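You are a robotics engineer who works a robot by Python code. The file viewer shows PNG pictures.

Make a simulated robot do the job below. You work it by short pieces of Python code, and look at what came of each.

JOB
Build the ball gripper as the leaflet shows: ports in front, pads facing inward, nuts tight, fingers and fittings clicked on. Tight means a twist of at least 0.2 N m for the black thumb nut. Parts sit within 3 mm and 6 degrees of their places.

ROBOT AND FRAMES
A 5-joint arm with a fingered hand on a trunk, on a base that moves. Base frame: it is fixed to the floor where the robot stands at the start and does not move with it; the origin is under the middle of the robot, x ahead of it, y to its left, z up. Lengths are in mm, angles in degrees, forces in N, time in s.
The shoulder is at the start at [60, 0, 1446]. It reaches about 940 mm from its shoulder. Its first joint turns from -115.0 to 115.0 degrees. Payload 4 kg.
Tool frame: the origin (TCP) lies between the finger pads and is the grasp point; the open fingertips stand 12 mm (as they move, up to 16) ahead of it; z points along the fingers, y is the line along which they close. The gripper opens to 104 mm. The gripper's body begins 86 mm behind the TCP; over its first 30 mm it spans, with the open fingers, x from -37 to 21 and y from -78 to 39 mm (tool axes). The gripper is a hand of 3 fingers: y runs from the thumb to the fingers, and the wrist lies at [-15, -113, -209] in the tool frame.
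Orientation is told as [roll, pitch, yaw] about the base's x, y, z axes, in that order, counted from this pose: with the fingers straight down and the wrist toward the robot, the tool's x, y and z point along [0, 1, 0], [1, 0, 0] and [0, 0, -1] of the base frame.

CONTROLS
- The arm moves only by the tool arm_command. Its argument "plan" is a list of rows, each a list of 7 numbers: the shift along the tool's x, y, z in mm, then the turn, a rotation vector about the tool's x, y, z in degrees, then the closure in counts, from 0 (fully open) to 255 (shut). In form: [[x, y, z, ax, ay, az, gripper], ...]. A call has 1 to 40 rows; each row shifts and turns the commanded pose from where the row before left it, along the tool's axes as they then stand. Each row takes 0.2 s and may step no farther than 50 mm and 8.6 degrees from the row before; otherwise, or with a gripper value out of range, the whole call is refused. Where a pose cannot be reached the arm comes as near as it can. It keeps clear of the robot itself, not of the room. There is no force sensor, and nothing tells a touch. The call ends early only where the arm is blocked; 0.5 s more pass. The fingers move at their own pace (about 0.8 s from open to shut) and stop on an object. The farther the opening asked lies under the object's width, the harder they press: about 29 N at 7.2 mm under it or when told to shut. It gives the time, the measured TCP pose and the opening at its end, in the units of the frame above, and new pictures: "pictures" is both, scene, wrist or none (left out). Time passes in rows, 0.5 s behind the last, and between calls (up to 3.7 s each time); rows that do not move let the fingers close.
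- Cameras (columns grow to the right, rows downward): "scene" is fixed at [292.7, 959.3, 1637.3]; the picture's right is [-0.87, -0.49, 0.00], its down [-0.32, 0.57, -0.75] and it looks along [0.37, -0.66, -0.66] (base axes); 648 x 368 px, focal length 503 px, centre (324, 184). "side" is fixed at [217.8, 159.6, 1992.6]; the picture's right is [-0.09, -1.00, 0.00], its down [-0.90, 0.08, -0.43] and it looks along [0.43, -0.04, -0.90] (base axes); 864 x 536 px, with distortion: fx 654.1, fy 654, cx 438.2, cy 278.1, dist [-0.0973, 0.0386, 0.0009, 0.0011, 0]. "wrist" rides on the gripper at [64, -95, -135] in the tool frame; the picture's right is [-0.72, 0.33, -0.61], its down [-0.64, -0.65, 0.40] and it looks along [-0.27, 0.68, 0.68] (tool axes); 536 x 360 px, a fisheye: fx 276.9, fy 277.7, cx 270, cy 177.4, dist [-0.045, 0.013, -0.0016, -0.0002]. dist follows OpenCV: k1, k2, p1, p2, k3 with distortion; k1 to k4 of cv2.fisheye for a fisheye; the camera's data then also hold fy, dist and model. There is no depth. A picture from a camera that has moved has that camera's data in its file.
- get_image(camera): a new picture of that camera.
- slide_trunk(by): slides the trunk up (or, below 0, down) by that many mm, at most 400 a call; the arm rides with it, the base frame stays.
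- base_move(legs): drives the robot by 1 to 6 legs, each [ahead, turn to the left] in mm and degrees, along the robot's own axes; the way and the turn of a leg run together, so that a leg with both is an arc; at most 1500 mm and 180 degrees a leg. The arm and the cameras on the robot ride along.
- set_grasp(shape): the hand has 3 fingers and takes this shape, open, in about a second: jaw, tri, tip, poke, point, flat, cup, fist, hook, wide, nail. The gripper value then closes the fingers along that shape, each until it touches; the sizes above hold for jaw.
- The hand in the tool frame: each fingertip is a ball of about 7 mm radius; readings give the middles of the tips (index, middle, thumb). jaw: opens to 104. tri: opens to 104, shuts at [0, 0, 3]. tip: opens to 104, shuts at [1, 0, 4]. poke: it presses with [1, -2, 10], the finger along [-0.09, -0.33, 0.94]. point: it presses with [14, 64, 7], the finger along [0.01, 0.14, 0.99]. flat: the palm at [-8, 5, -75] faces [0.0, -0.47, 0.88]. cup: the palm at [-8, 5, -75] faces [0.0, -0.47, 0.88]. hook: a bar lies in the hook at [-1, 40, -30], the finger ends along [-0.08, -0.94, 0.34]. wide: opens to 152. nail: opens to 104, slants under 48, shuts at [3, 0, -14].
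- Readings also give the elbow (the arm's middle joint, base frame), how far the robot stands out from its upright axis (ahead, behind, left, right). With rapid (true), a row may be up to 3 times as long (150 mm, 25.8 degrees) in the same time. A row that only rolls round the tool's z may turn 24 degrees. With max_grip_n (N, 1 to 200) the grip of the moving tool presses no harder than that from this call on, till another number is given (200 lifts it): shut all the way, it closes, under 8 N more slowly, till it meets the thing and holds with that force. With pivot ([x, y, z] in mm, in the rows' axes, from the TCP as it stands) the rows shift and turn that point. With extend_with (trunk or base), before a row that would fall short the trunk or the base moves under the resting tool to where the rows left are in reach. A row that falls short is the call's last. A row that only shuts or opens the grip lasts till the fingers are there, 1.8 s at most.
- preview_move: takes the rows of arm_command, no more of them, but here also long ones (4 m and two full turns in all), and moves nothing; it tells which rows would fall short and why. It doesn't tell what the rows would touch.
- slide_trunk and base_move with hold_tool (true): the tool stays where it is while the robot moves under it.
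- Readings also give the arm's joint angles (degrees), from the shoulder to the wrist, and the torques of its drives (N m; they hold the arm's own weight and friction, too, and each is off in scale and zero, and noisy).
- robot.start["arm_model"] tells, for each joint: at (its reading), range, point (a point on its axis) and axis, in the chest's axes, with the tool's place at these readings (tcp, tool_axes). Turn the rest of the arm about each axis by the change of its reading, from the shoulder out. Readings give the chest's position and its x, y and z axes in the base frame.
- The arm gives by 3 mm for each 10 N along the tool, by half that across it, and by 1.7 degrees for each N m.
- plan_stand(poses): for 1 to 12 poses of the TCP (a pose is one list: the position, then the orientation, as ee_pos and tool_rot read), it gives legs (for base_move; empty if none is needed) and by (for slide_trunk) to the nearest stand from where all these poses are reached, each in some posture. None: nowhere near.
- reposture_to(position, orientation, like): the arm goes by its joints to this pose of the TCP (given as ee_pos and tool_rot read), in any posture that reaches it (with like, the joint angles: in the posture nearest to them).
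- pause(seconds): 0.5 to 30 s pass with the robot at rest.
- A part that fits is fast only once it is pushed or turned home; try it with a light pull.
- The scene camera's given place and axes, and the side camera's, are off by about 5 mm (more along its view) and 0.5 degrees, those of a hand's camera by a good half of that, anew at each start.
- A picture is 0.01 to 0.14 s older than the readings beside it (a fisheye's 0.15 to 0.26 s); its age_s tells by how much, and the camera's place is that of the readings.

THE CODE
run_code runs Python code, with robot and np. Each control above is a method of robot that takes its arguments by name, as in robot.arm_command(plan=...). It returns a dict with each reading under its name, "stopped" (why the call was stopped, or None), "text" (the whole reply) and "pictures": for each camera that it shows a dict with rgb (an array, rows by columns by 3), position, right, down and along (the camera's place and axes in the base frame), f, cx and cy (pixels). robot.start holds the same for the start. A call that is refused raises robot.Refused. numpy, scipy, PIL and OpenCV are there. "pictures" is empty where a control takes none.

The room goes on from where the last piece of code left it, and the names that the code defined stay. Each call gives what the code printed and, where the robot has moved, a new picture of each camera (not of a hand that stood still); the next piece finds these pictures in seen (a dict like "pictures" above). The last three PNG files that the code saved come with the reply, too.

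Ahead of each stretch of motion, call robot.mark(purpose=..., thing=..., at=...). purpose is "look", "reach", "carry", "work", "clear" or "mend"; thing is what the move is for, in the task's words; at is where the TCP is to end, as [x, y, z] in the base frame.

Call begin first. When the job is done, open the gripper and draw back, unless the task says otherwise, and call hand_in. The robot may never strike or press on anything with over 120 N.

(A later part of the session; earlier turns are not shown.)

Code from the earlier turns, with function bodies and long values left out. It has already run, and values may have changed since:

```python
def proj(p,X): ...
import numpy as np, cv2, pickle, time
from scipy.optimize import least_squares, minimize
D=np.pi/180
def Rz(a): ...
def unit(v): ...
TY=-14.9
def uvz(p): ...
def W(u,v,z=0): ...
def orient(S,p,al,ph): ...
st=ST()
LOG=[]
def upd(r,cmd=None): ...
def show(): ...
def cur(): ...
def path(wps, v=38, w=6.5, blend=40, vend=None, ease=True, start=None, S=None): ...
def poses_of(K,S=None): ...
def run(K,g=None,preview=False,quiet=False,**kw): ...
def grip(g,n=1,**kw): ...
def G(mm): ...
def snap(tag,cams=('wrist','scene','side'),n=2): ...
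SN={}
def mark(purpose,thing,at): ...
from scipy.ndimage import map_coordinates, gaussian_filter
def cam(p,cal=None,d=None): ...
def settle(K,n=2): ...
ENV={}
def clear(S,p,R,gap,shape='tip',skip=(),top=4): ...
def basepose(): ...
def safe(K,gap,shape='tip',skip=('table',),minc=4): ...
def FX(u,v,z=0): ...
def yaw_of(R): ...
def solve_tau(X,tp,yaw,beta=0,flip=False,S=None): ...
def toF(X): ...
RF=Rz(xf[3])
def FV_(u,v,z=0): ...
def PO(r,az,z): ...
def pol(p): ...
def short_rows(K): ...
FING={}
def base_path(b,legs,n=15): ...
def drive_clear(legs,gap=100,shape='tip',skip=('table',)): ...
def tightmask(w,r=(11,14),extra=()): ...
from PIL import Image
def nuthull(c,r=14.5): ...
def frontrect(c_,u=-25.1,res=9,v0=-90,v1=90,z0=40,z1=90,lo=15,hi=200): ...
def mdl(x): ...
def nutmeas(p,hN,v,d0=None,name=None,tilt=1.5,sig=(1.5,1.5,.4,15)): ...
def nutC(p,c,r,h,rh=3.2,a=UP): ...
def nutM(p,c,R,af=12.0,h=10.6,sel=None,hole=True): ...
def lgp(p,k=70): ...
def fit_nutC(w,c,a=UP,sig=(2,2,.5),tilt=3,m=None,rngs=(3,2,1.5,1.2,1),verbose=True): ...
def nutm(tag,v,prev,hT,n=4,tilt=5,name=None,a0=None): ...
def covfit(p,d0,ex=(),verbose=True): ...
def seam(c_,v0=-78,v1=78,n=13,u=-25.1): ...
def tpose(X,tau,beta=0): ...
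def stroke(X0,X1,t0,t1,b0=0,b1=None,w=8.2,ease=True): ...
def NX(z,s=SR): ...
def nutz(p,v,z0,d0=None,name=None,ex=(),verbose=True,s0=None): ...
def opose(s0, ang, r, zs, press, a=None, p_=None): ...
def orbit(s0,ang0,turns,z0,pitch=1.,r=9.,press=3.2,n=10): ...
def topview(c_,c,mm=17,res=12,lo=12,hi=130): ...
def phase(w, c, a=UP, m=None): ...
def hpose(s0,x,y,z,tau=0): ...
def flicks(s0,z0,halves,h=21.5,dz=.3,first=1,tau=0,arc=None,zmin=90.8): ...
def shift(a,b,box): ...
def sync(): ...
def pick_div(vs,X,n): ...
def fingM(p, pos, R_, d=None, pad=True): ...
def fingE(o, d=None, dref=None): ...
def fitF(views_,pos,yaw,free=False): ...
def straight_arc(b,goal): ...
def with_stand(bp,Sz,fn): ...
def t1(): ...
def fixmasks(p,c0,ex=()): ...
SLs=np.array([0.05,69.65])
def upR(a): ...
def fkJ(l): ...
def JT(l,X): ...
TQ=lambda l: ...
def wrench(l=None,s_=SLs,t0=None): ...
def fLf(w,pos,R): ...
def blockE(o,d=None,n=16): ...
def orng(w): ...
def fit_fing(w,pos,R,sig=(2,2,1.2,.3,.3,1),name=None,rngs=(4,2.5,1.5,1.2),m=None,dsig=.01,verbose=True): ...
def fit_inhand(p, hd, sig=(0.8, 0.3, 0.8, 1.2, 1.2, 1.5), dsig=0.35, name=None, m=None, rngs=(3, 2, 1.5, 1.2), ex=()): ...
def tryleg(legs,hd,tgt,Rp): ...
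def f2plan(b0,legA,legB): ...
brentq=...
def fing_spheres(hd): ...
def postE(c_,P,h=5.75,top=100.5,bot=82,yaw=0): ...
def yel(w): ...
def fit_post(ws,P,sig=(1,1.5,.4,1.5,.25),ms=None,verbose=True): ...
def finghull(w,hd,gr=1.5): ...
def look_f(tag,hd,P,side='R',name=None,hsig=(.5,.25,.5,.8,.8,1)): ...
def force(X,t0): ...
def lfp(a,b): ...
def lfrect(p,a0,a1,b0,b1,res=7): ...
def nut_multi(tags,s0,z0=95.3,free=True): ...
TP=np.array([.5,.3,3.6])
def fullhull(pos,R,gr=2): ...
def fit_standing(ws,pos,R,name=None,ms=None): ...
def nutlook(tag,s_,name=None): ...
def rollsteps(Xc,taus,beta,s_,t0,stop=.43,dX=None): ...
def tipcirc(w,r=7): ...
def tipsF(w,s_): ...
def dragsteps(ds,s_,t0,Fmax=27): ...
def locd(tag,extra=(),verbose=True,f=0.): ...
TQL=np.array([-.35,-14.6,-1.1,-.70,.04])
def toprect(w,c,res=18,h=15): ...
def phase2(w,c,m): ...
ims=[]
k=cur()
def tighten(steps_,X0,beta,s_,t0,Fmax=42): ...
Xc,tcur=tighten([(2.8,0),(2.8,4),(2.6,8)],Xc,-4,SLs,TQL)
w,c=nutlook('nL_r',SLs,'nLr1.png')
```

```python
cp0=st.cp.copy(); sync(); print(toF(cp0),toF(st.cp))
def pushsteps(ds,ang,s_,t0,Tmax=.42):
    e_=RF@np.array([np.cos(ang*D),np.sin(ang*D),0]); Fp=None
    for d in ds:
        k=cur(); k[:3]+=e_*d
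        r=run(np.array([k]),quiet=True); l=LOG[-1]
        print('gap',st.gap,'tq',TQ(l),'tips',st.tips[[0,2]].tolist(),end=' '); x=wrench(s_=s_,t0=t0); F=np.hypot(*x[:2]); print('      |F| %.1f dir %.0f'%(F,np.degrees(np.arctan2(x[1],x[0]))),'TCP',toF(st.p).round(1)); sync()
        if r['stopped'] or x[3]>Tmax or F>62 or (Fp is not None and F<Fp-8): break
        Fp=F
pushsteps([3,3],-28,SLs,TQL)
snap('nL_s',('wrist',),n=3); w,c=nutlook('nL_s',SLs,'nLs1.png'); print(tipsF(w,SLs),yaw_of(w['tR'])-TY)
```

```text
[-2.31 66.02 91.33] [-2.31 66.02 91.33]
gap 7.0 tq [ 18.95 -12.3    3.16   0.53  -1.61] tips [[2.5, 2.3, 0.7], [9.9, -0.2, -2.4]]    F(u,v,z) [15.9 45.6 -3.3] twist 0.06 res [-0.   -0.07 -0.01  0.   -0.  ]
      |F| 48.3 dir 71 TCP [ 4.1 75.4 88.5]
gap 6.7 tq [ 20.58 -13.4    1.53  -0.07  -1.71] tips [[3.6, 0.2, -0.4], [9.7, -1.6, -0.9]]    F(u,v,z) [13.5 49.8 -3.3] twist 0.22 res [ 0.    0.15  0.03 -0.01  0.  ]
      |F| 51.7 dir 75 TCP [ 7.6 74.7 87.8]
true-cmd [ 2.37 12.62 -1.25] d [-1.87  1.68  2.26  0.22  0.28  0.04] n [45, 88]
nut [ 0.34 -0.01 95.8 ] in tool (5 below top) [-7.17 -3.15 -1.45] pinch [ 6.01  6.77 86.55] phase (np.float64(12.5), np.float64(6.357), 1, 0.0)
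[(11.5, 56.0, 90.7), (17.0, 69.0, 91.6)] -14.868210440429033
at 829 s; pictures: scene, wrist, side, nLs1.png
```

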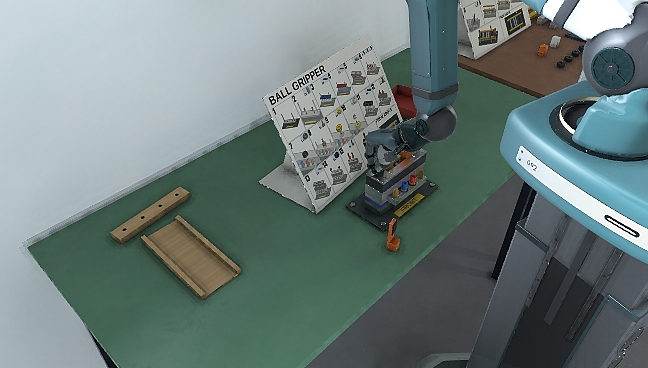

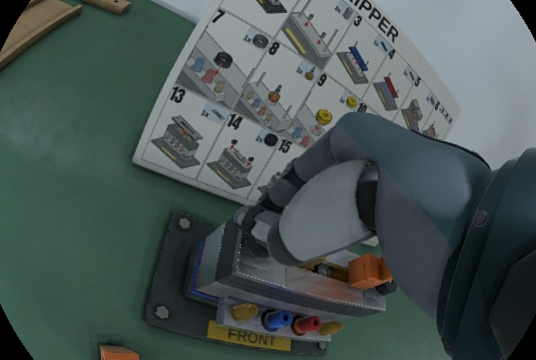

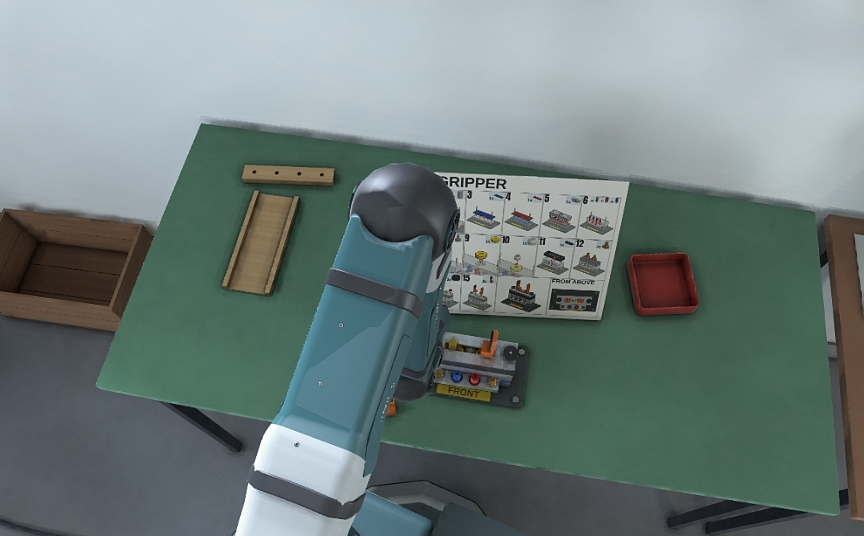

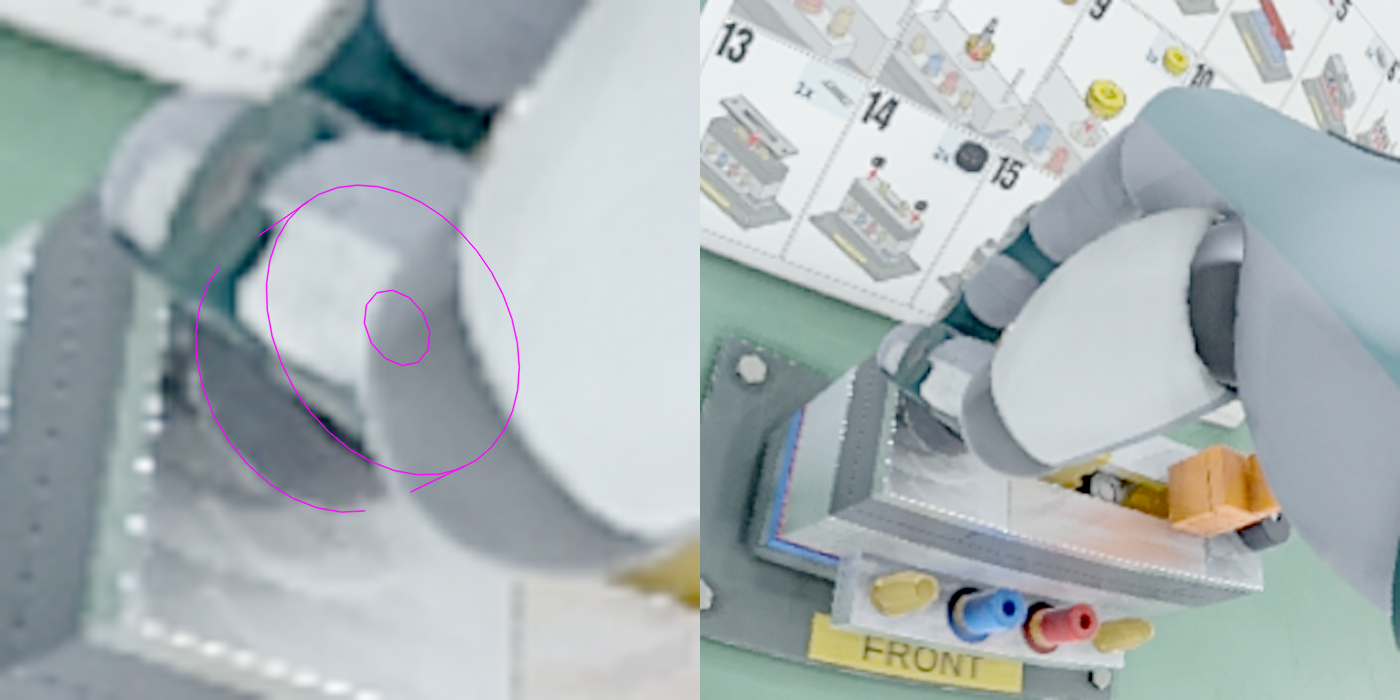

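```python
pushsteps([4,4],-3,SLs,TQL)
snap('nL_t',('wrist',),n=3); w,c=nutlook('nL_t',SLs,'nLt1.png'); print(tipsF(w,SLs),yaw_of(w['tR'])-TY)
```

```text
gap 6.8 tq [ 1.74 -8.45  7.23  1.96 -0.47] tips [[3.3, 0.3, -0.1], [11.5, 6.7, -5.2]]    F(u,v,z) [16.   3.2 -2.8] twist -0.02 res [ 0.    0.55  0.15 -0.04  0.  ]
      |F| 16.4 dir 11 TCP [13.4 62.9 90.6]
re-anchored [ 0.89 -0.25  0.55]
gap 2.7 tq [ -2.38 -10.53   5.24   1.35   0.01] tips [[3.1, -1.1, 1.2], [11.0, 12.3, -5.7]]    F(u,v,z) [10.9 -6.2 -2.8] twist -0.09 res [-0.   -0.02 -0.01  0.   -0.  ]
      |F| 12.5 dir -30 TCP [16.1 63.  91.8]
re-anchored [-1.27  0.01 -0.45]
true-cmd [ 4.82 -2.45  1.61] d [-1.38 -2.59  1.22  0.32  0.35 -0.19] n [62, 92]
nut [ 0.26  0.29 95.67] in tool (5 below top) [  5.31 -17.31   1.65] pinch [16.09 -8.94 89.51] phase (np.float64(6.5), np.float64(0.121), 108, 0.192)
[(16.4, -22.0, 92.0), (29.7, -5.0, 100.3)] -15.49470265472499
at 830 s; pictures: scene, wrist, side, nLt1.png
```

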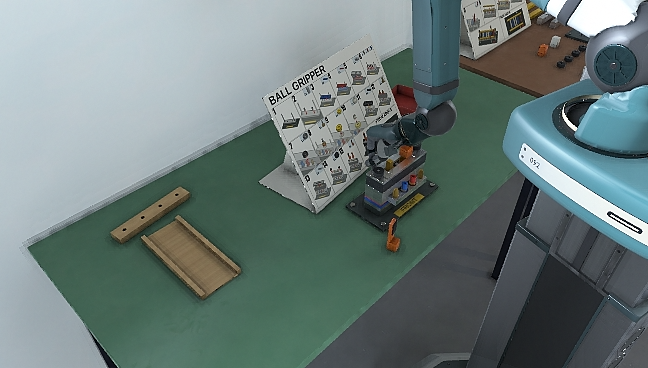

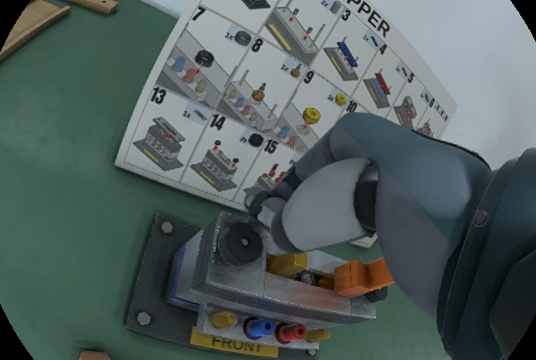

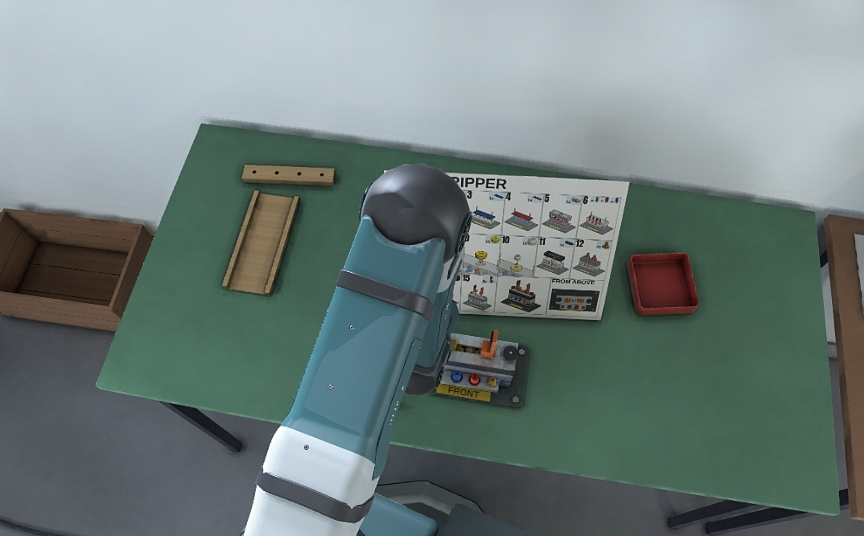

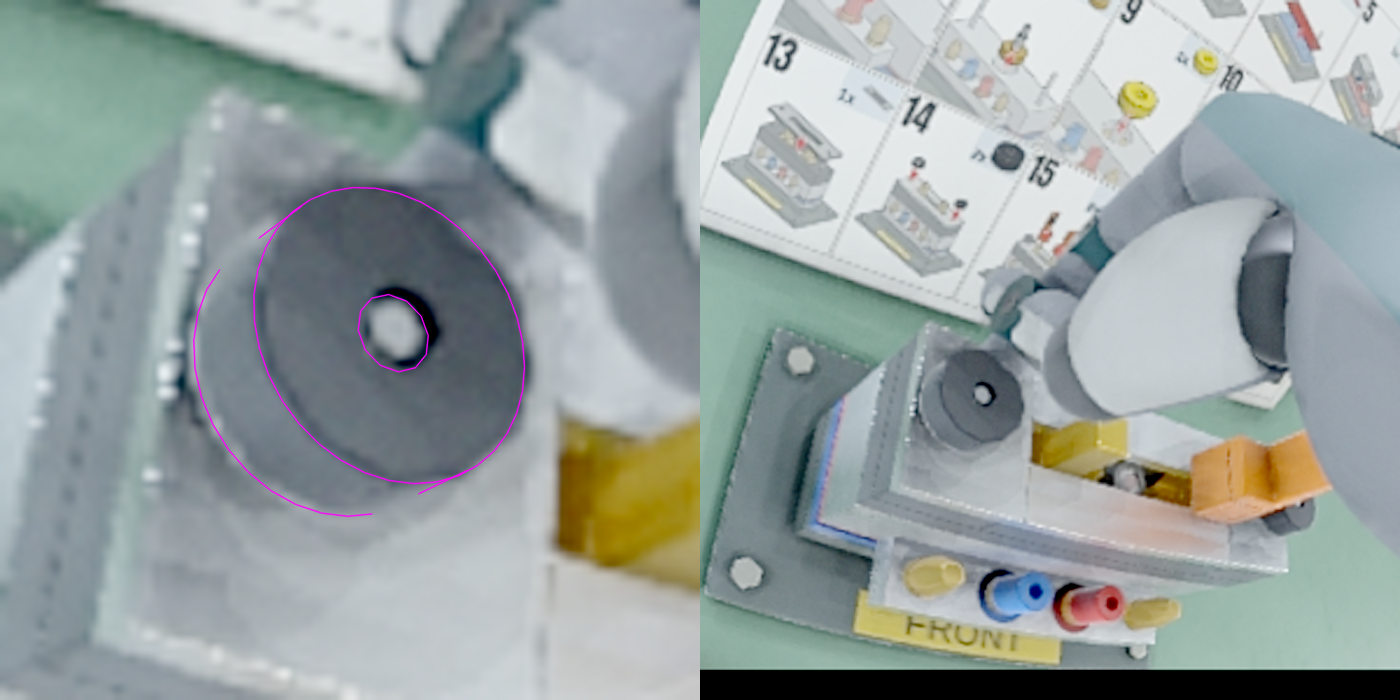

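```python
sync(); k=cur(); print(toF(k[:3]))
TP=np.array([-.3,.9,3.7]); BIAS=np.array([.6,.9,1.5])
k1=k.copy(); k1[:3]=w['tp']+FV_(3,-1,-1.5); k2=k1.copy(); k2[:3]+=[0,0,16]; kh=tpose(NX(113,SLs),-9,-1)
mark('mend','black thumb nut',kh[:3])
K=np.vstack([[k1],path([(k2[:3],k2[3],k2[4]),(kh[:3],kh[3],kh[4])],v=12,blend=8,start=k1)]); print(np.array([toF(x[:3]) for x in K]).round(1))
r=run(K,g=[255,255,255]+[G(50)]*(len(K)-3),quiet=True)
r=robot.set_grasp(shape='tri'); upd(r); st.g=0; sync(); show()
snap('nL_u',('wrist',),n=4); w,c=nutlook('nL_u',SLs,'nLu1.png'); print(phase2(w,c,tightmask(w,r=(9,19))))
```

```text
[10.6  62.55 91.42]
[[ 18.4  59.1  91.5]
 [ 18.4  59.1  96.5]
 [ 17.9  59.4 106.4]
 [ 12.9  62.  109.6]
 [  7.9  64.6 111.5]
 [  3.1  67.1 113.3]
 [  0.   68.7 114.5]
 [ -1.6  69.6 115.1]]
re-anchored [ 1.44  0.56 -0.75]
t 833.4 stop=None p [607.1 140.5 948.6] uvz [550.56 291.88 948.6 ] err(uvz) [-1.48  0.67  0.37] erot [ 0.11 -0.09  0.15] gap 92.9
   al,ph,psi,off [ 38.98 -14.31 -22.52   0.06] S [ 149.13  339.31 1366.8 ] head 61.6 q [ 84.2  58.5 131.2 -48.7 -14.4] tq [ -0.34 -14.64  -0.84  -0.66   0.1 ] tips [[8.2, 57.5, 2.5], [-8.8, 55.4, 3.8], [-0.1, -58.7, 1.2]]
true-cmd [1.55 1.16 2.92] d [ 3.06 -0.3   2.55  0.35  1.08 -0.04] n [53, 92]
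nut [ 1.31  1.03 96.79] in tool (5 below top) [ 3.29 -0.08 25.26] pinch [  2.32   0.84 113.65] phase (np.float64(4.6), np.float64(0.143), 129, 0.149)
(np.float64(3.3), np.float64(0.065))
at 834 s; pictures: scene, wrist, side, nLu1.png
```

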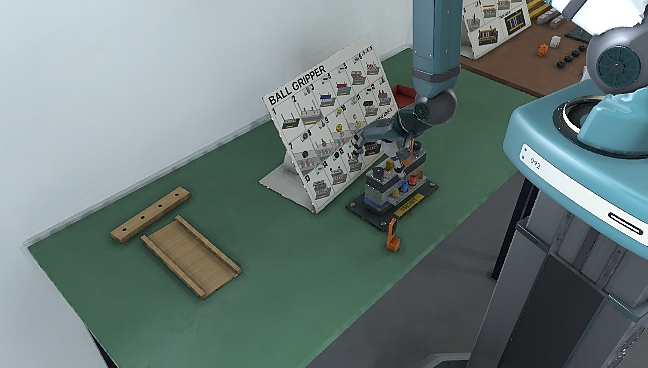

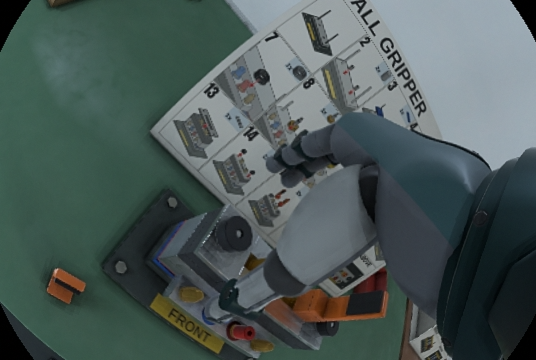

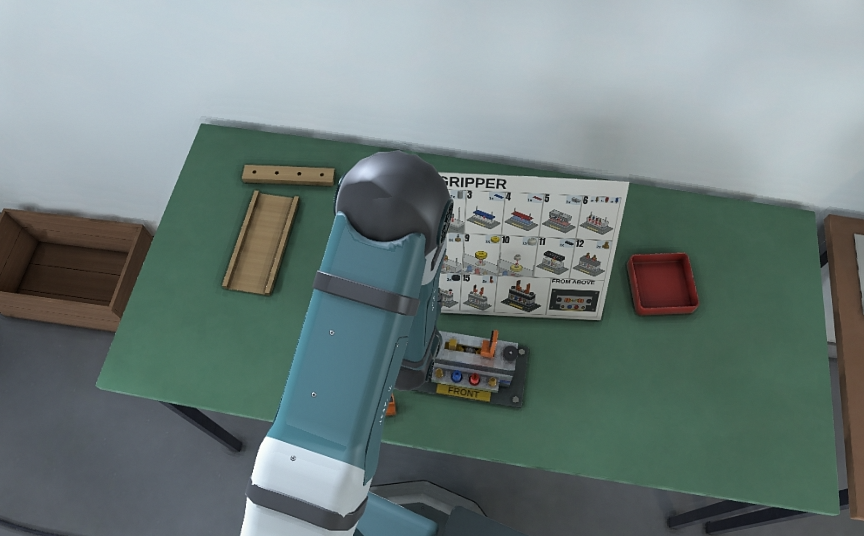

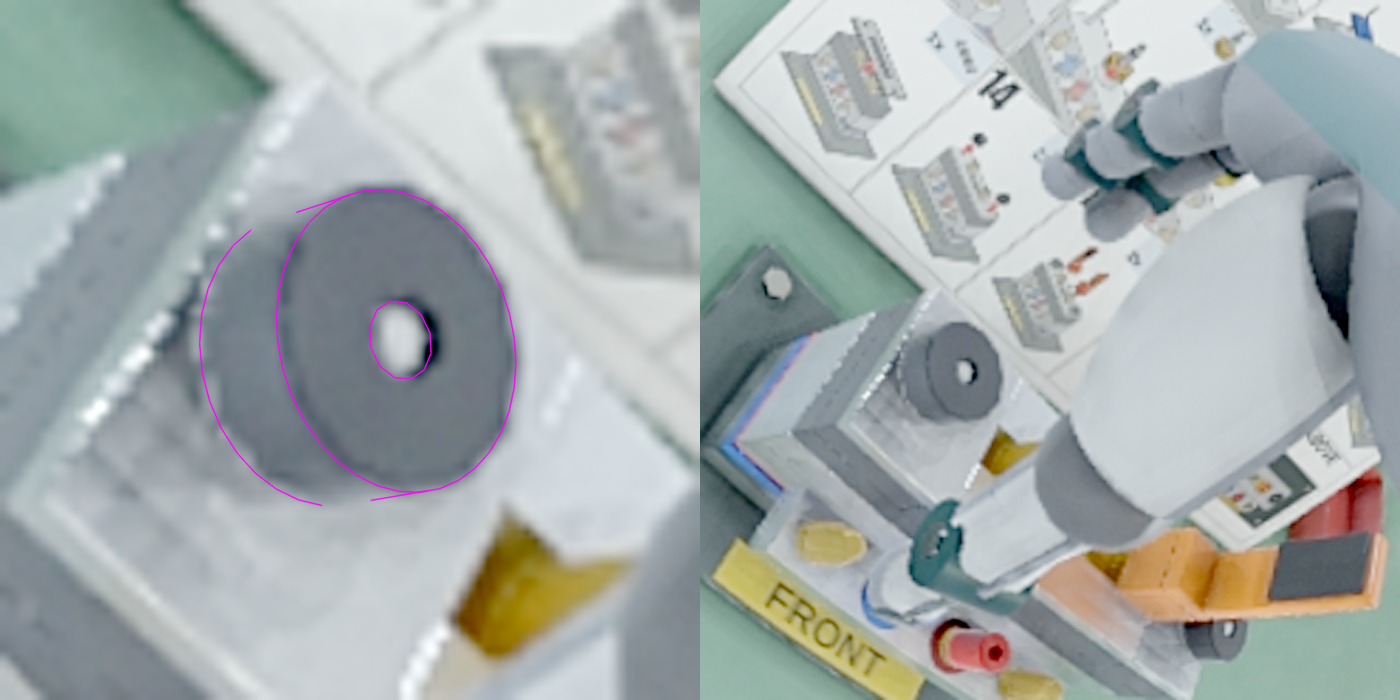

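```python
BIAS=np.array([.6,.6,1.6]); Xg=NX(90.7,SLs)+FV_(0,.5,0); kg=tpose(Xg,-8,-1)
mark('work','black thumb nut',kg[:3])
K=settle(path([(kg[:3],kg[3],kg[4])],v=8),1)
r=run(K,g=[G(60),G(48)]+[G(38)]*(len(K)-3)+[G(30)],max_grip_n=200,quiet=True); print(st.gap,st.tips.tolist()); wrench(s_=SLs,t0=TQL)
r=grip(255); wrench(s_=SLs,t0=TQL); sync()
k=cur(); Xc=k[:3]+orient(st.S,k[:3],k[3],k[4])[0]@TP; print(toF(Xc))
def tighten3(steps_,X0,beta,s_,t0,Fmax=30):
    X=X0.copy(); Fp=-99
    for d,t in steps_:
        kk=tpose(X,t,beta); e_=orient(st.S,kk[:3],kk[3],kk[4])[0][:,0]; e_[2]=0; e_=unit(e_); X=X-e_*d
        r=run(np.array([tpose(X,t,beta)]),quiet=True); l=LOG[-1]
        print('tau',t,'gap',st.gap,'tq',TQ(l),'tips',st.tips.tolist(),end=' '); x=wrench(s_=s_,t0=t0); Fx=(RF@x[:3])@e_; print('      Fx %.1f'%Fx)
        if r['stopped'] or Fx>Fmax or Fx<Fp-5 or x[3]>.55 or abs(st.tips[2,0])>9 or st.tips[:,2].min()<-2: break
        Fp=Fx
    return X,t
Xc,tcur=tighten3([(2.5,-4),(2.3,0),(2.,4)],Xc,-1,SLs,TQL)
snap('nL_v',('wrist',),n=3); w,c=nutlook('nL_v',SLs,'nLv1.png'); print(tipsF(w,SLs),yaw_of(w['tR'])-TY)
```

```text
30.2 [[8.8, 22.8, 4.1], [-8.9, 23.2, 4.5], [0.0, -22.8, 2.1]]
   F(u,v,z) [ 1.  -0.5 -1.2] twist 0.03 res [ 0.   -0.12 -0.03  0.01  0.  ]
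t 837.1 stop=None p [602.3 141.3 926.6] uvz [545.72 291.42 926.6 ] err(uvz) [-4.91  0.01  0.01] erot [-0.1  -0.   -0.05] gap 17.8
   al,ph,psi,off [ 38.74 -12.91 -22.73  -0.08] S [ 149.13  339.31 1366.8 ] head 61.6 q [ 84.5  62.6 128.9 -50.2 -13. ] tq [ -0.18 -14.75  -1.21  -0.88   0.03] tips [[9.5, 14.4, 3.7], [-8.7, 17.9, 2.4], [0.5, -10.2, 2.1]]
   F(u,v,z) [-0.1  0.4 -0.9] twist -0.00 res [-0.    0.32  0.09 -0.02 -0.  ]
re-anchored [-1.37 -0.75  0.94]
[-1.92 68.8  90.04]
tau -4 gap 12.1 tq [  2.4  -15.6   -3.25  -1.52  -0.06] tips [[8.9, 13.8, 4.3], [-10.5, 13.2, 3.3], [-0.7, -7.8, 1.3]]    F(u,v,z) [-3.2  6.9  0.8] twist 0.12 res [ 0.    0.53  0.15 -0.04  0.  ]
      Fx 6.7
tau 0 gap 11.9 tq [  5.17 -15.92  -3.17  -1.51  -0.17] tips [[8.9, 13.8, 4.3], [-10.5, 13.2, 3.3], [-0.8, -7.9, 0.7]]    F(u,v,z) [-1.7 13.3  0.2] twist 0.22 res [ 0.    0.31  0.09 -0.02  0.  ]
      Fx 12.9
tau 4 gap 11.4 tq [  7.82 -15.9   -3.45  -1.67  -0.3 ] tips [[10.1, 12.3, 4.5], [-10.5, 13.2, 3.3], [-1.6, -8.2, 0.8]]    F(u,v,z) [-1.  19.8  0. ] twist 0.26 res [ 0.    0.66  0.17 -0.04  0.  ]
      Fx 18.7
true-cmd [-0.8   8.06  0.65] d [0.52 1.19 0.86 0.26 0.89 0.35] n [33, 98]
nut [ 0.28  0.41 95.29] in tool (5 below top) [0.62 4.98 4.16] pinch [-3.9   0.53 90.67] phase (np.float64(28.4), np.float64(0.405), 26, 0.102)
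[(12.5, 38.0, 90.6), (13.2, 174.0, 93.5)] -14.643577050998646
at 839 s; pictures: scene, wrist, side, nLv1.png
```

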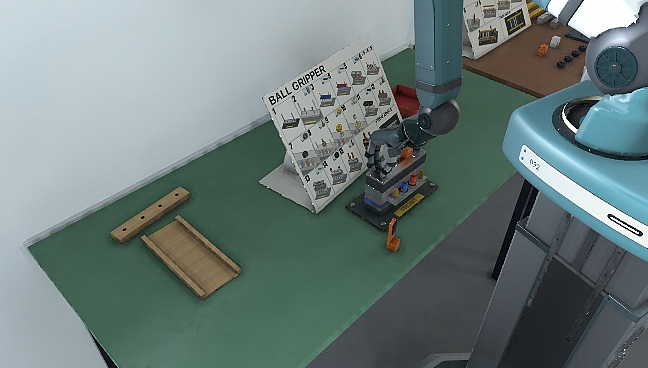

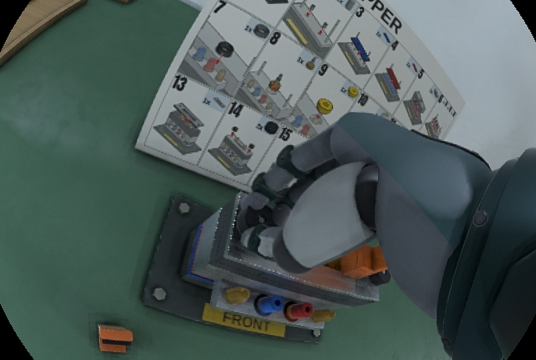

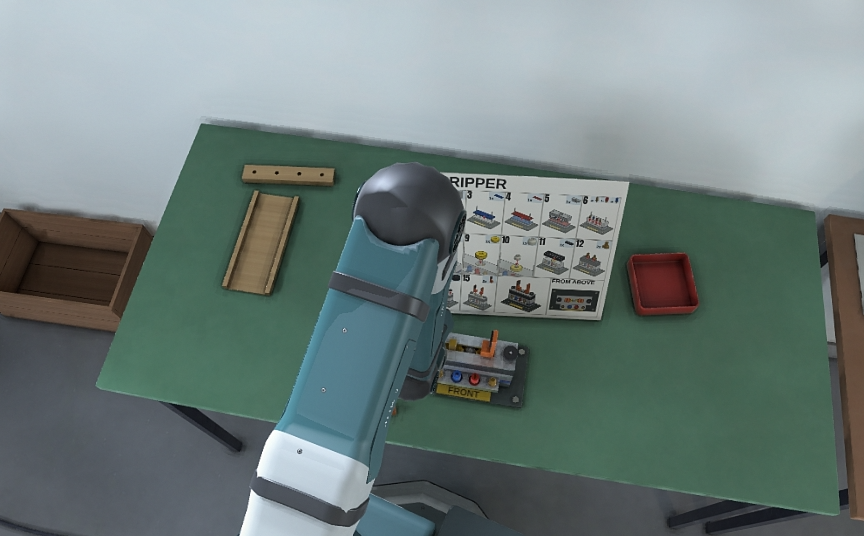

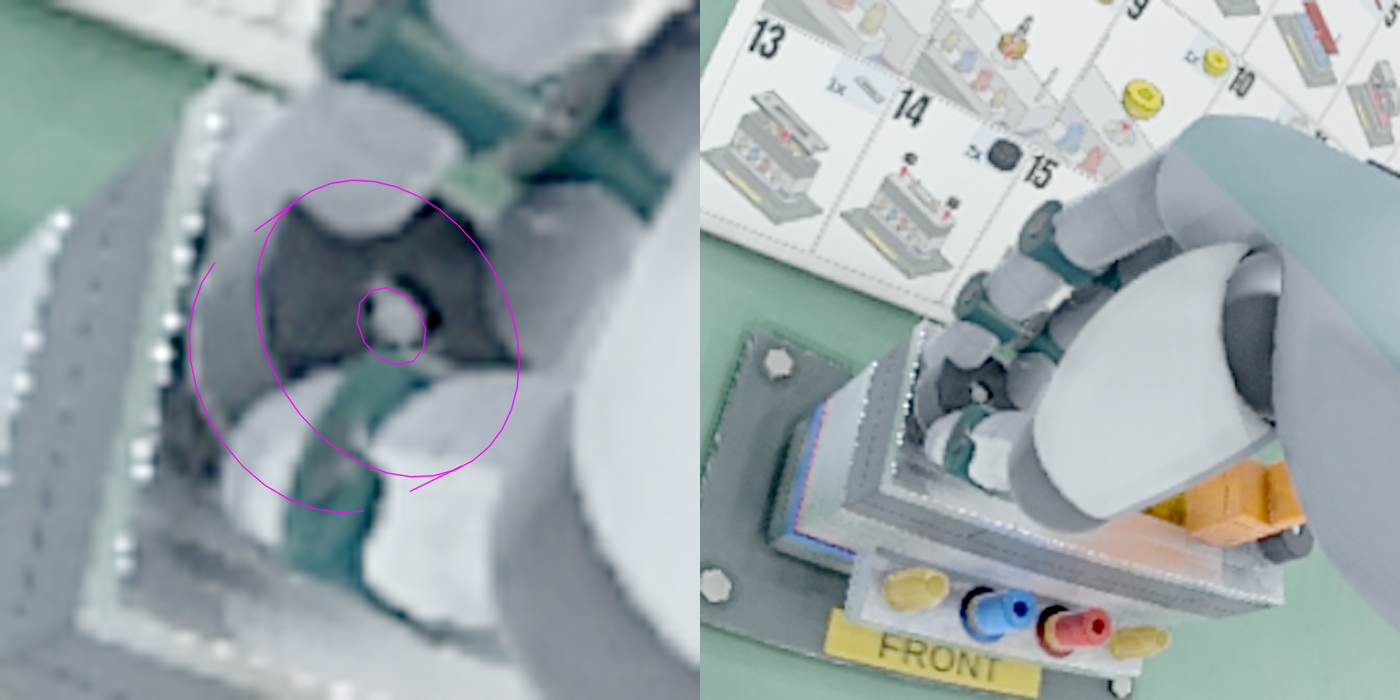

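```python
Xc=Xc+[0,0,-.6]
Xc,tcur=tighten3([(.8,7),(.8,10),(.8,13)],Xc,-1.5,SLs,TQL,Fmax=34)
snap('nL_w',('wrist',),n=3); w,c=nutlook('nL_w',SLs,'nLw1.png'); print(tipsF(w,SLs),yaw_of(w['tR'])-TY)
```

```text
tau 7 gap 10.9 tq [  9.38 -15.98  -3.93  -1.54  -0.34] tips [[11.1, 13.9, 3.5], [-10.2, 11.5, 1.8], [-2.2, -7.1, 0.6]]    F(u,v,z) [-1.1 23.6  2.2] twist 0.25 res [ 0.    0.13  0.03 -0.01  0.  ]
      Fx 21.8
tau 10 gap 10.8 tq [ 10.57 -15.98  -3.52  -1.71  -0.22] tips [[11.1, 13.4, 4.3], [-10.2, 11.5, 1.8], [-2.2, -7.5, -0.5]]    F(u,v,z) [ 0.3 26.  -0.4] twist 0.40 res [ 0.    0.77  0.14 -0.05  0.  ]
      Fx 23.8
tau 13 gap 8.1 tq [ -4.01 -14.4    1.64  -0.08   0.18] tips [[8.4, 12.2, 2.9], [-8.7, 6.4, -0.1], [-4.2, 2.8, -2.0]]    F(u,v,z) [ 3.8 -9.4 -4.2] twist -0.04 res [ 0.   -0.65 -0.1   0.04  0.  ]
      Fx -6.5
true-cmd [-0.48  0.04 -0.43] d [-0.04  2.27 -0.26  0.57  0.67  0.45] n [25, 96]
nut [ 0.25 -0.3  96.37] in tool (5 below top) [10.46  0.73  3.79] pinch [-4.57 -9.63 88.99] phase (np.float64(4.3), np.float64(0.176), 79, 0.086)
[(12.1, -40.0, 91.9), (15.9, -110.0, 93.7)] -28.345160151179442
at 841 s; pictures: scene, wrist, side, nLw1.png
```

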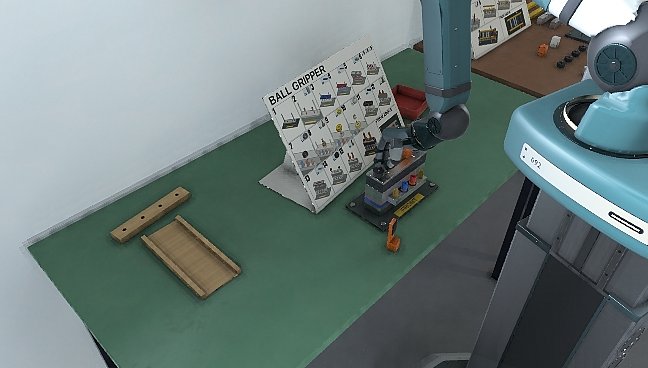

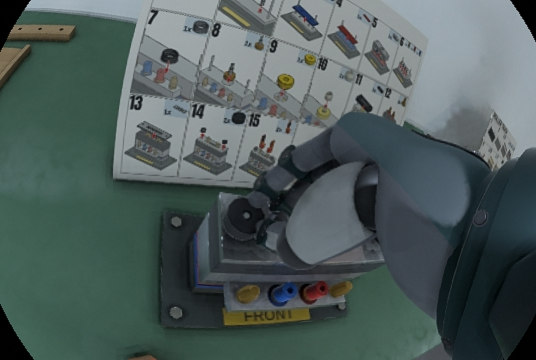

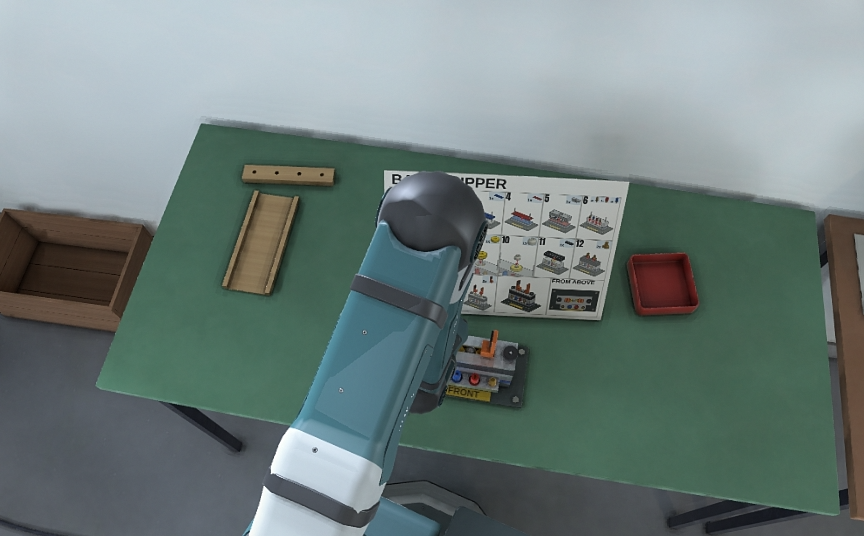

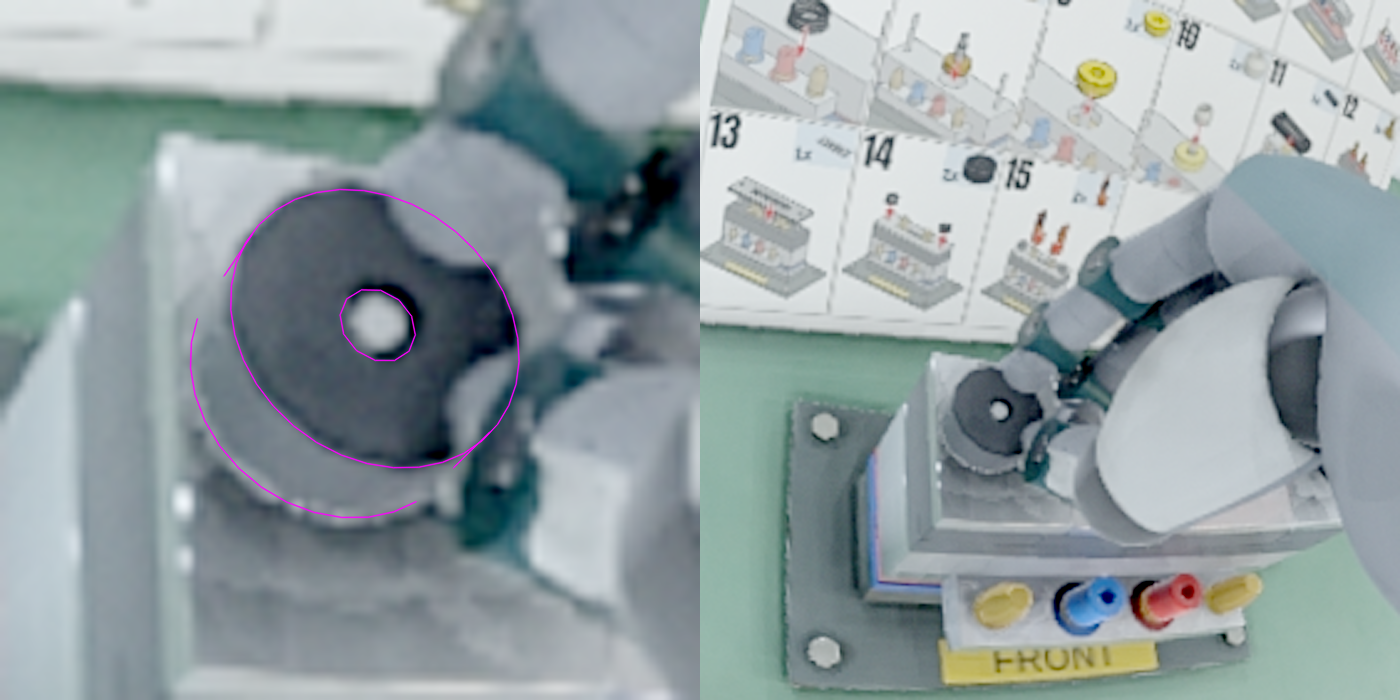

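```python
cp0=st.cp.copy(); sync(); print(toF(cp0),toF(st.cp),basepose())
# where does the second finger stand now?
vs=[SN[t]['wrist'] for t in('nL_g','nL_j','nL_p','nL_u')]
pos,yaw,dd=fitF(vs,FING['f2'][:3],FING['f2'][3])
TP=np.array([-.3,.3,3.8]); b0=basepose()
for legA in [(230,-26),(240,-27),(250,-29),(260,-31)]:
    for tB in (38,45):
        LB=brentq(lambda L:f2plan(b0,legA,(L,tB))['e'][2]+1e-6,-800,-300,xtol=2); print(legA,(round(LB),tB),{k:(v.tolist() if hasattr(v,'tolist') else v) for k,v in f2plan(b0,legA,(LB,tB)).items()})
```

```text
[-5.12 59.94 93.09] [-5.12 59.94 93.09] [133.74 279.07  76.41]
[450.19 350.82 799.9 ] yaw table 195.0522516422423 dims [11.  10.9 23.6  7.  78. ] sd [0.5  0.5  0.26 0.01 0.01 0.01 0.01 0.01]
(230, -26) (-562, 38) {'bA': [236.0, 483.0, 50.0], 'bB': [42.0, -33.0, 88.0], 'tau': 16.5, 'q': [103.0, 96.0, 128.0, -84.0, 26.0], 'pl': [249.0, -46.0, 818.0], 'e': [0.0, -0.0, -0.0], 'q2': [68.0, 65.0, 105.0, -30.0, 26.0], 'd2': 483, 'pl2': [555.0, 24.0, 935.0], 'leg': 124, 'mast': 111.6}
(230, -26) (-541, 45) {'bA': [236.0, 483.0, 50.0], 'bB': [81.0, -21.0, 95.0], 'tau': 16.5, 'q': [103.0, 96.0, 128.0, -84.0, 26.0], 'pl': [249.0, -46.0, 818.0], 'e': [0.0, -0.0, -0.0], 'q2': [75.0, 64.0, 111.0, -35.0, 26.0], 'd2': 454, 'pl2': [522.0, 24.0, 935.0], 'leg': 124, 'mast': 111.6}
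(240, -27) (-550, 38) {'bA': [242.0, 491.0, 49.0], 'bB': [43.0, -11.0, 87.0], 'tau': 14.8, 'q': [104.0, 95.0, 129.0, -83.0, 24.0], 'pl': [250.0, -48.0, 818.0], 'e': [-0.0, 0.0, 0.0], 'q2': [69.0, 65.0, 107.0, -31.0, 24.0], 'd2': 475, 'pl2': [544.0, 22.0, 935.0], 'leg': 113, 'mast': 107.6}
(240, -27) (-530, 45) {'bA': [242.0, 491.0, 49.0], 'bB': [82.0, -1.0, 94.0], 'tau': 14.8, 'q': [104.0, 95.0, 129.0, -83.0, 24.0], 'pl': [250.0, -48.0, 818.0], 'e': [-0.0, 0.0, 0.0], 'q2': [76.0, 63.0, 113.0, -35.0, 24.0], 'd2': 447, 'pl2': [512.0, 22.0, 935.0], 'leg': 113, 'mast': 107.6}
(250, -29) (-540, 38) {'bA': [250.0, 497.0, 47.0], 'bB': [38.0, 11.0, 85.0], 'tau': 12.9, 'q': [104.0, 94.0, 129.0, -82.0, 21.0], 'pl': [247.0, -50.0, 818.0], 'e': [-0.0, 0.0, 0.0], 'q2': [69.0, 64.0, 107.0, -30.0, 21.0], 'd2': 473, 'pl2': [540.0, 19.0, 935.0], 'leg': 99, 'mast': 103.8}
(250, -29) (-521, 45) {'bA': [250.0, 497.0, 47.0], 'bB': [76.0, 21.0, 92.0], 'tau': 12.9, 'q': [104.0, 94.0, 129.0, -82.0, 21.0], 'pl': [247.0, -50.0, 818.0], 'e': [0.0, -0.0, -0.0], 'q2': [76.0, 63.0, 113.0, -35.0, 21.0], 'd2': 445, 'pl2': [508.0, 20.0, 935.0], 'leg': 99, 'mast': 103.8}
(260, -31) (-529, 38) {'bA': [259.0, 504.0, 45.0], 'bB': [34.0, 35.0, 83.0], 'tau': 11.1, 'q': [104.0, 94.0, 129.0, -82.0, 18.0], 'pl': [245.0, -53.0, 818.0], 'e': [0.0, -0.0, -0.0], 'q2': [69.0, 64.0, 108.0, -30.0, 18.0], 'd2': 470, 'pl2': [534.0, 17.0, 935.0], 'leg': 84, 'mast': 99.8}
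(260, -31) (-512, 45) {'bA': [259.0, 504.0, 45.0], 'bB': [71.0, 41.0, 90.0], 'tau': 11.1, 'q': [104.0, 94.0, 129.0, -82.0, 18.0], 'pl': [245.0, -53.0, 818.0], 'e': [-0.0, 0.0, 0.0], 'q2': [76.0, 63.0, 113.0, -35.0, 18.0], 'd2': 444, 'pl2': [504.0, 17.0, 935.0], 'leg': 84, 'mast': 99.8}
at 841 s; pictures: scene, wrist, side
```

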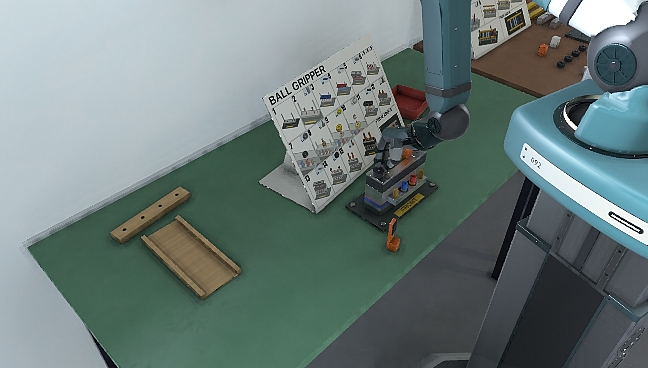

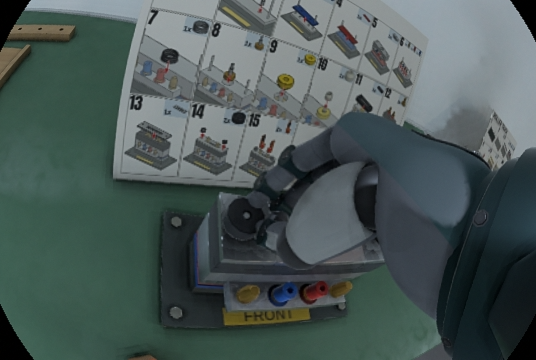

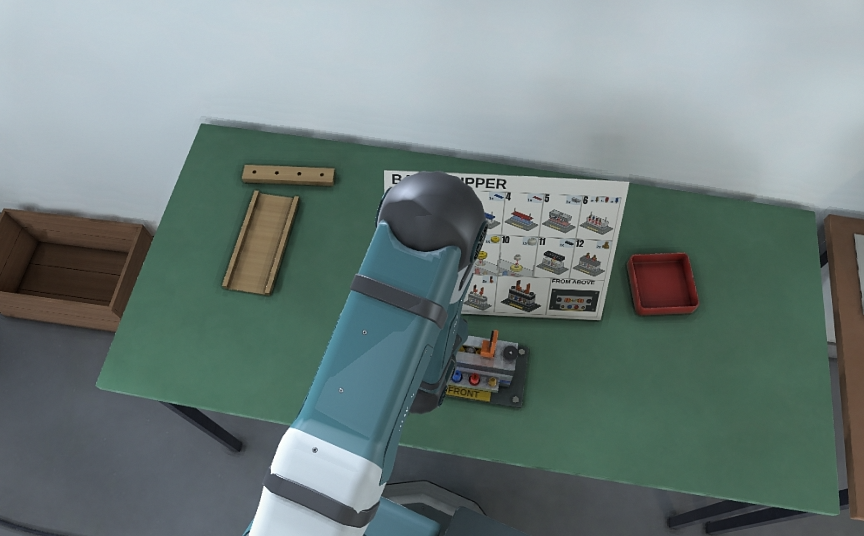

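```python
FING['f2']=np.r_[W(449.9,350.8,799.9),196.0+TY]; f2=FING['f2']; ENV['f2']=(f2[:3]+[0,0,39],Rz(f2[3]),np.array([11.5,11.5,39.5]))
legA=(240,-27); bA=base_path(basepose(),[legA])[-1]
def fa():
    gl,a,p_,t=solve_tau(f2[:3]+[0,0,14.8],TP,f2[3]+90); pl=pol(gl); Rg=orient(st.S,gl,a,p_)[0]
    return pl,a,p_,clear(st.S,gl,Rg,40,'tri',('table',),4)[0]
pl,aA,pA,cl_=with_stand(bA,st.S[2],fa); print(pl,aA,pA,cl_)
pre=PO(pl[0],pl[1]-legA[1],935); print(uvz(pre))
ex_=st.cR[:,0].copy(); ex_[2]=0; ex_=unit(ex_); k=cur()
K0=np.array([k+np.r_[ex_*s_+[0,0,z],0,0] for s_,z in((1.5,0),(4.5,.5),(7,3))])
up_=K0[-1][:3]+[0,0,42]
K1=path([(up_,k[3],k[4]),(pre,aA,pA)],v=32,blend=25,start=K0[-1])
K=np.vstack([K0,K1])
for k_ in K: p_,R_=poses_of([k_])[0]; print(uvz(k_[:3]).round(0),clear(st.S,p_,R_,30,'tri',('table',),2)[0])
print(short_rows(K)); print(short_rows(np.vstack([K,path([(pre-[0,0,118],aA,pA)],start=K[-1])])))
print(safe(K1,40,'tri'))
```

```text
[249.97 -47.83 818.44] 39.70792786464028 24.850865832098247 [(7.2, 'f2', 'middle'), (11.9, 'baseplate', 'index'), (45.3, 'ledge', 'index'), (54.1, 'silLp', 'index')]
[381.76 248.45 935.  ]
[548. 282. 927.] [(-2.6, 'postL', 'middle'), (-2.4, 'stack', 'middle')]
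[549. 285. 927.] [(-1.9, 'stack', 'middle'), (-0.5, 'nutL', 'index')]
[550. 287. 930.] [(0.3, 'nutL', 'thumb'), (0.6, 'stack', 'middle')]
[550. 287. 943.] [(4.1, 'nutL', 'thumb'), (5.4, 'postL', 'middle')]
[542. 285. 966.] [(18.2, 'postL', 'middle'), (24.0, 'nutL', 'middle')]
[515. 279. 964.] [(20.6, 'postL', 'middle'), (24.2, 'nutL', 'index')]
[487. 273. 958.] [(33.4, 'nutL', 'index'), (35.0, 'postL', 'index')]
[460. 266. 952.] [(48.9, 'stack', 'index'), (56.0, 'nutL', 'index')]
[433. 260. 946.] [(70.2, 'stack', 'index'), (74.2, 'bluep', 'index')]
[407. 254. 941.] [(88.7, 'bluep', 'index'), (91.7, 'silLp', 'index')]
[390. 250. 937.] [(101.3, 'bluep', 'index'), (101.6, 'f2', 'thumb')]
[382. 248. 935.] [(106.8, 'f2', 'thumb'), (108.2, 'bluep', 'index')]
([9, 10], 'would fall short: row 10, 11 (row 10: joint 3 at its end (1 is at the shoulder); short by 7.0 mm and 1.0 degrees; the last pose is in reach with the trunk moved by 50.0 mm; with extend_with the robot looks for a place from which the rows are in reach)')
([9, 10], 'would fall short: row 10, 11 (row 10: joint 3 at its end (1 is at the shoulder); short by 7.0 mm and 1.0 degrees; another posture of the arm reaches the last pose; with extend_with the robot looks for a place from which the rows are in reach)')
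clear [(6.7, 'postL', 'middle', 0), (7.2, 'nutL', 'middle', 0), (13.8, 'stack', 'middle', 0), (42.0, 'fRblade', 'middle', 2)] reach 354 n 9 NOT OK (array([ 87.,  57., 131., -84.,  21.]), array([104.,  76., 148., -53.,  25.]))
False
at 841 s; pictures: scene, wrist, side
```

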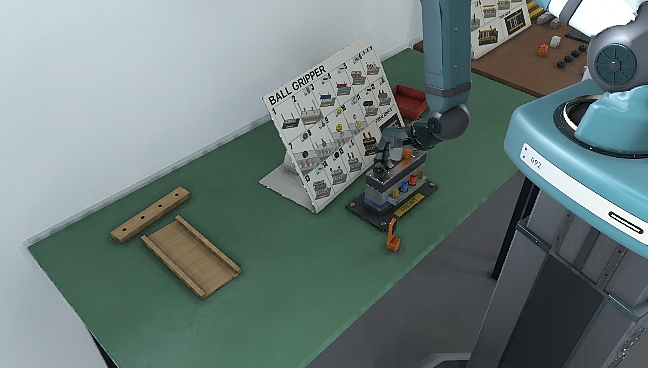

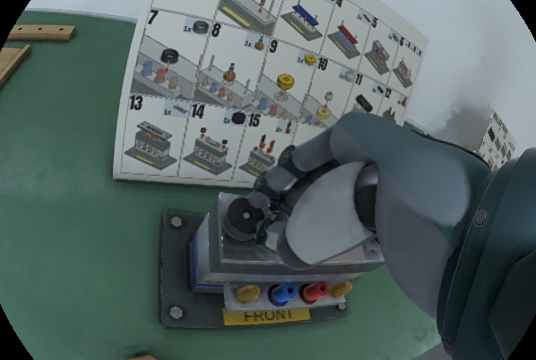

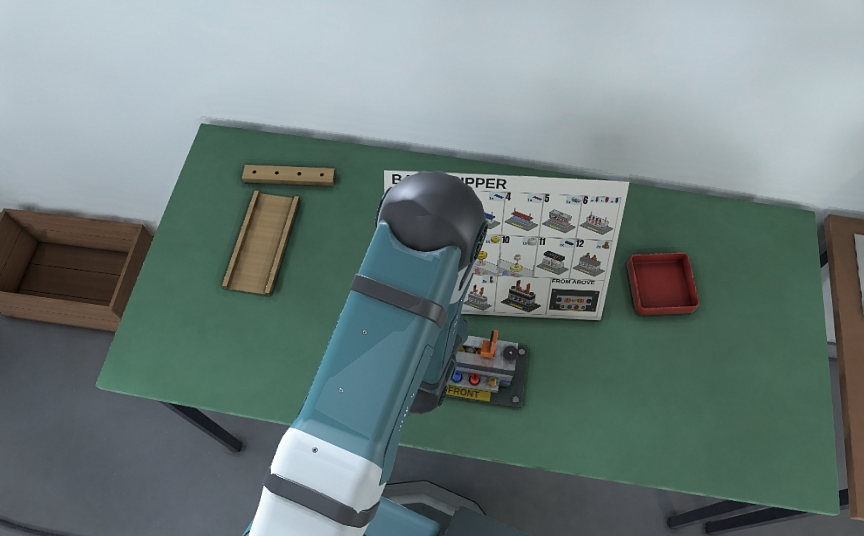

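```python
pre=PO(pl[0]+12,pl[1]-legA[1],914); print(uvz(pre))
K0=np.array([k+np.r_[ex_*s_+[0,0,z],0,0] for s_,z in((2.5,0),(5.5,.5),(7.5,3))])
up_=K0[-1][:3]+[0,0,40]; mid=W(470,268,962)
K1=path([(up_,k[3],k[4]),(mid,(k[3]+aA)/2,(k[4]+pA)/2),(pre,aA,pA)],v=32,blend=[22,30],start=K0[-1])
K=np.vstack([K0,K1]); sr=short_rows(K); print(sr, short_rows(np.vstack([K,path([(PO(pl[0],pl[1]-legA[1],817),aA,pA)],start=K[-1])])))
ok=safe(K1,34,'tri')
if ok and not sr[0]:
    mark('clear','black thumb nut',pre)
    r=run(K,g=[G(20),G(27),G(29),G(32)]+[G(40)]*(len(K)-4)); sync()
    dc=drive_clear([legA],40,'tri'); print(dc)
    snap('f2_0',('side','scene'),n=3)
```

```text
[392.98 244.19 914.  ]
([], 'every row is in reach') ([], 'every row is in reach')
clear [(4.9, 'nutL', 'middle', 0), (6.2, 'postL', 'middle', 0), (13.7, 'stack', 'middle', 0), (43.2, 'fRblade', 'middle', 2)] reach 355 n 9 OK (array([ 87.,  57., 131., -82.,  21.]), array([103.,  78., 145., -53.,  25.]))
t 844.1 stop=None p [443.4 136.2 912.8] uvz [393.47 245.63 912.8 ] err(uvz) [ 0.49  1.45 -1.2 ] erot [ 0.08 -0.23 -0.2 ] gap 39.5
   al,ph,psi,off [ 39.88  24.52 -42.77   0.51] S [ 148.82  340.47 1366.01] head 61.6 q [103.8  78.5 143.9 -82.2  24.9] tq [ -0.5  -11.77   2.86  -0.79   0.06] tips [[8.9, 27.1, 4.2], [-8.4, 27.1, 4.8], [0.0, -27.6, 2.8]]
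([(22.8, 'f2', 'thumb'), (23.6, 'f2', 'thumb')], 110.1, array([242.37, 494.13,  49.54]))
at 844 s; pictures: scene, wrist, side
```

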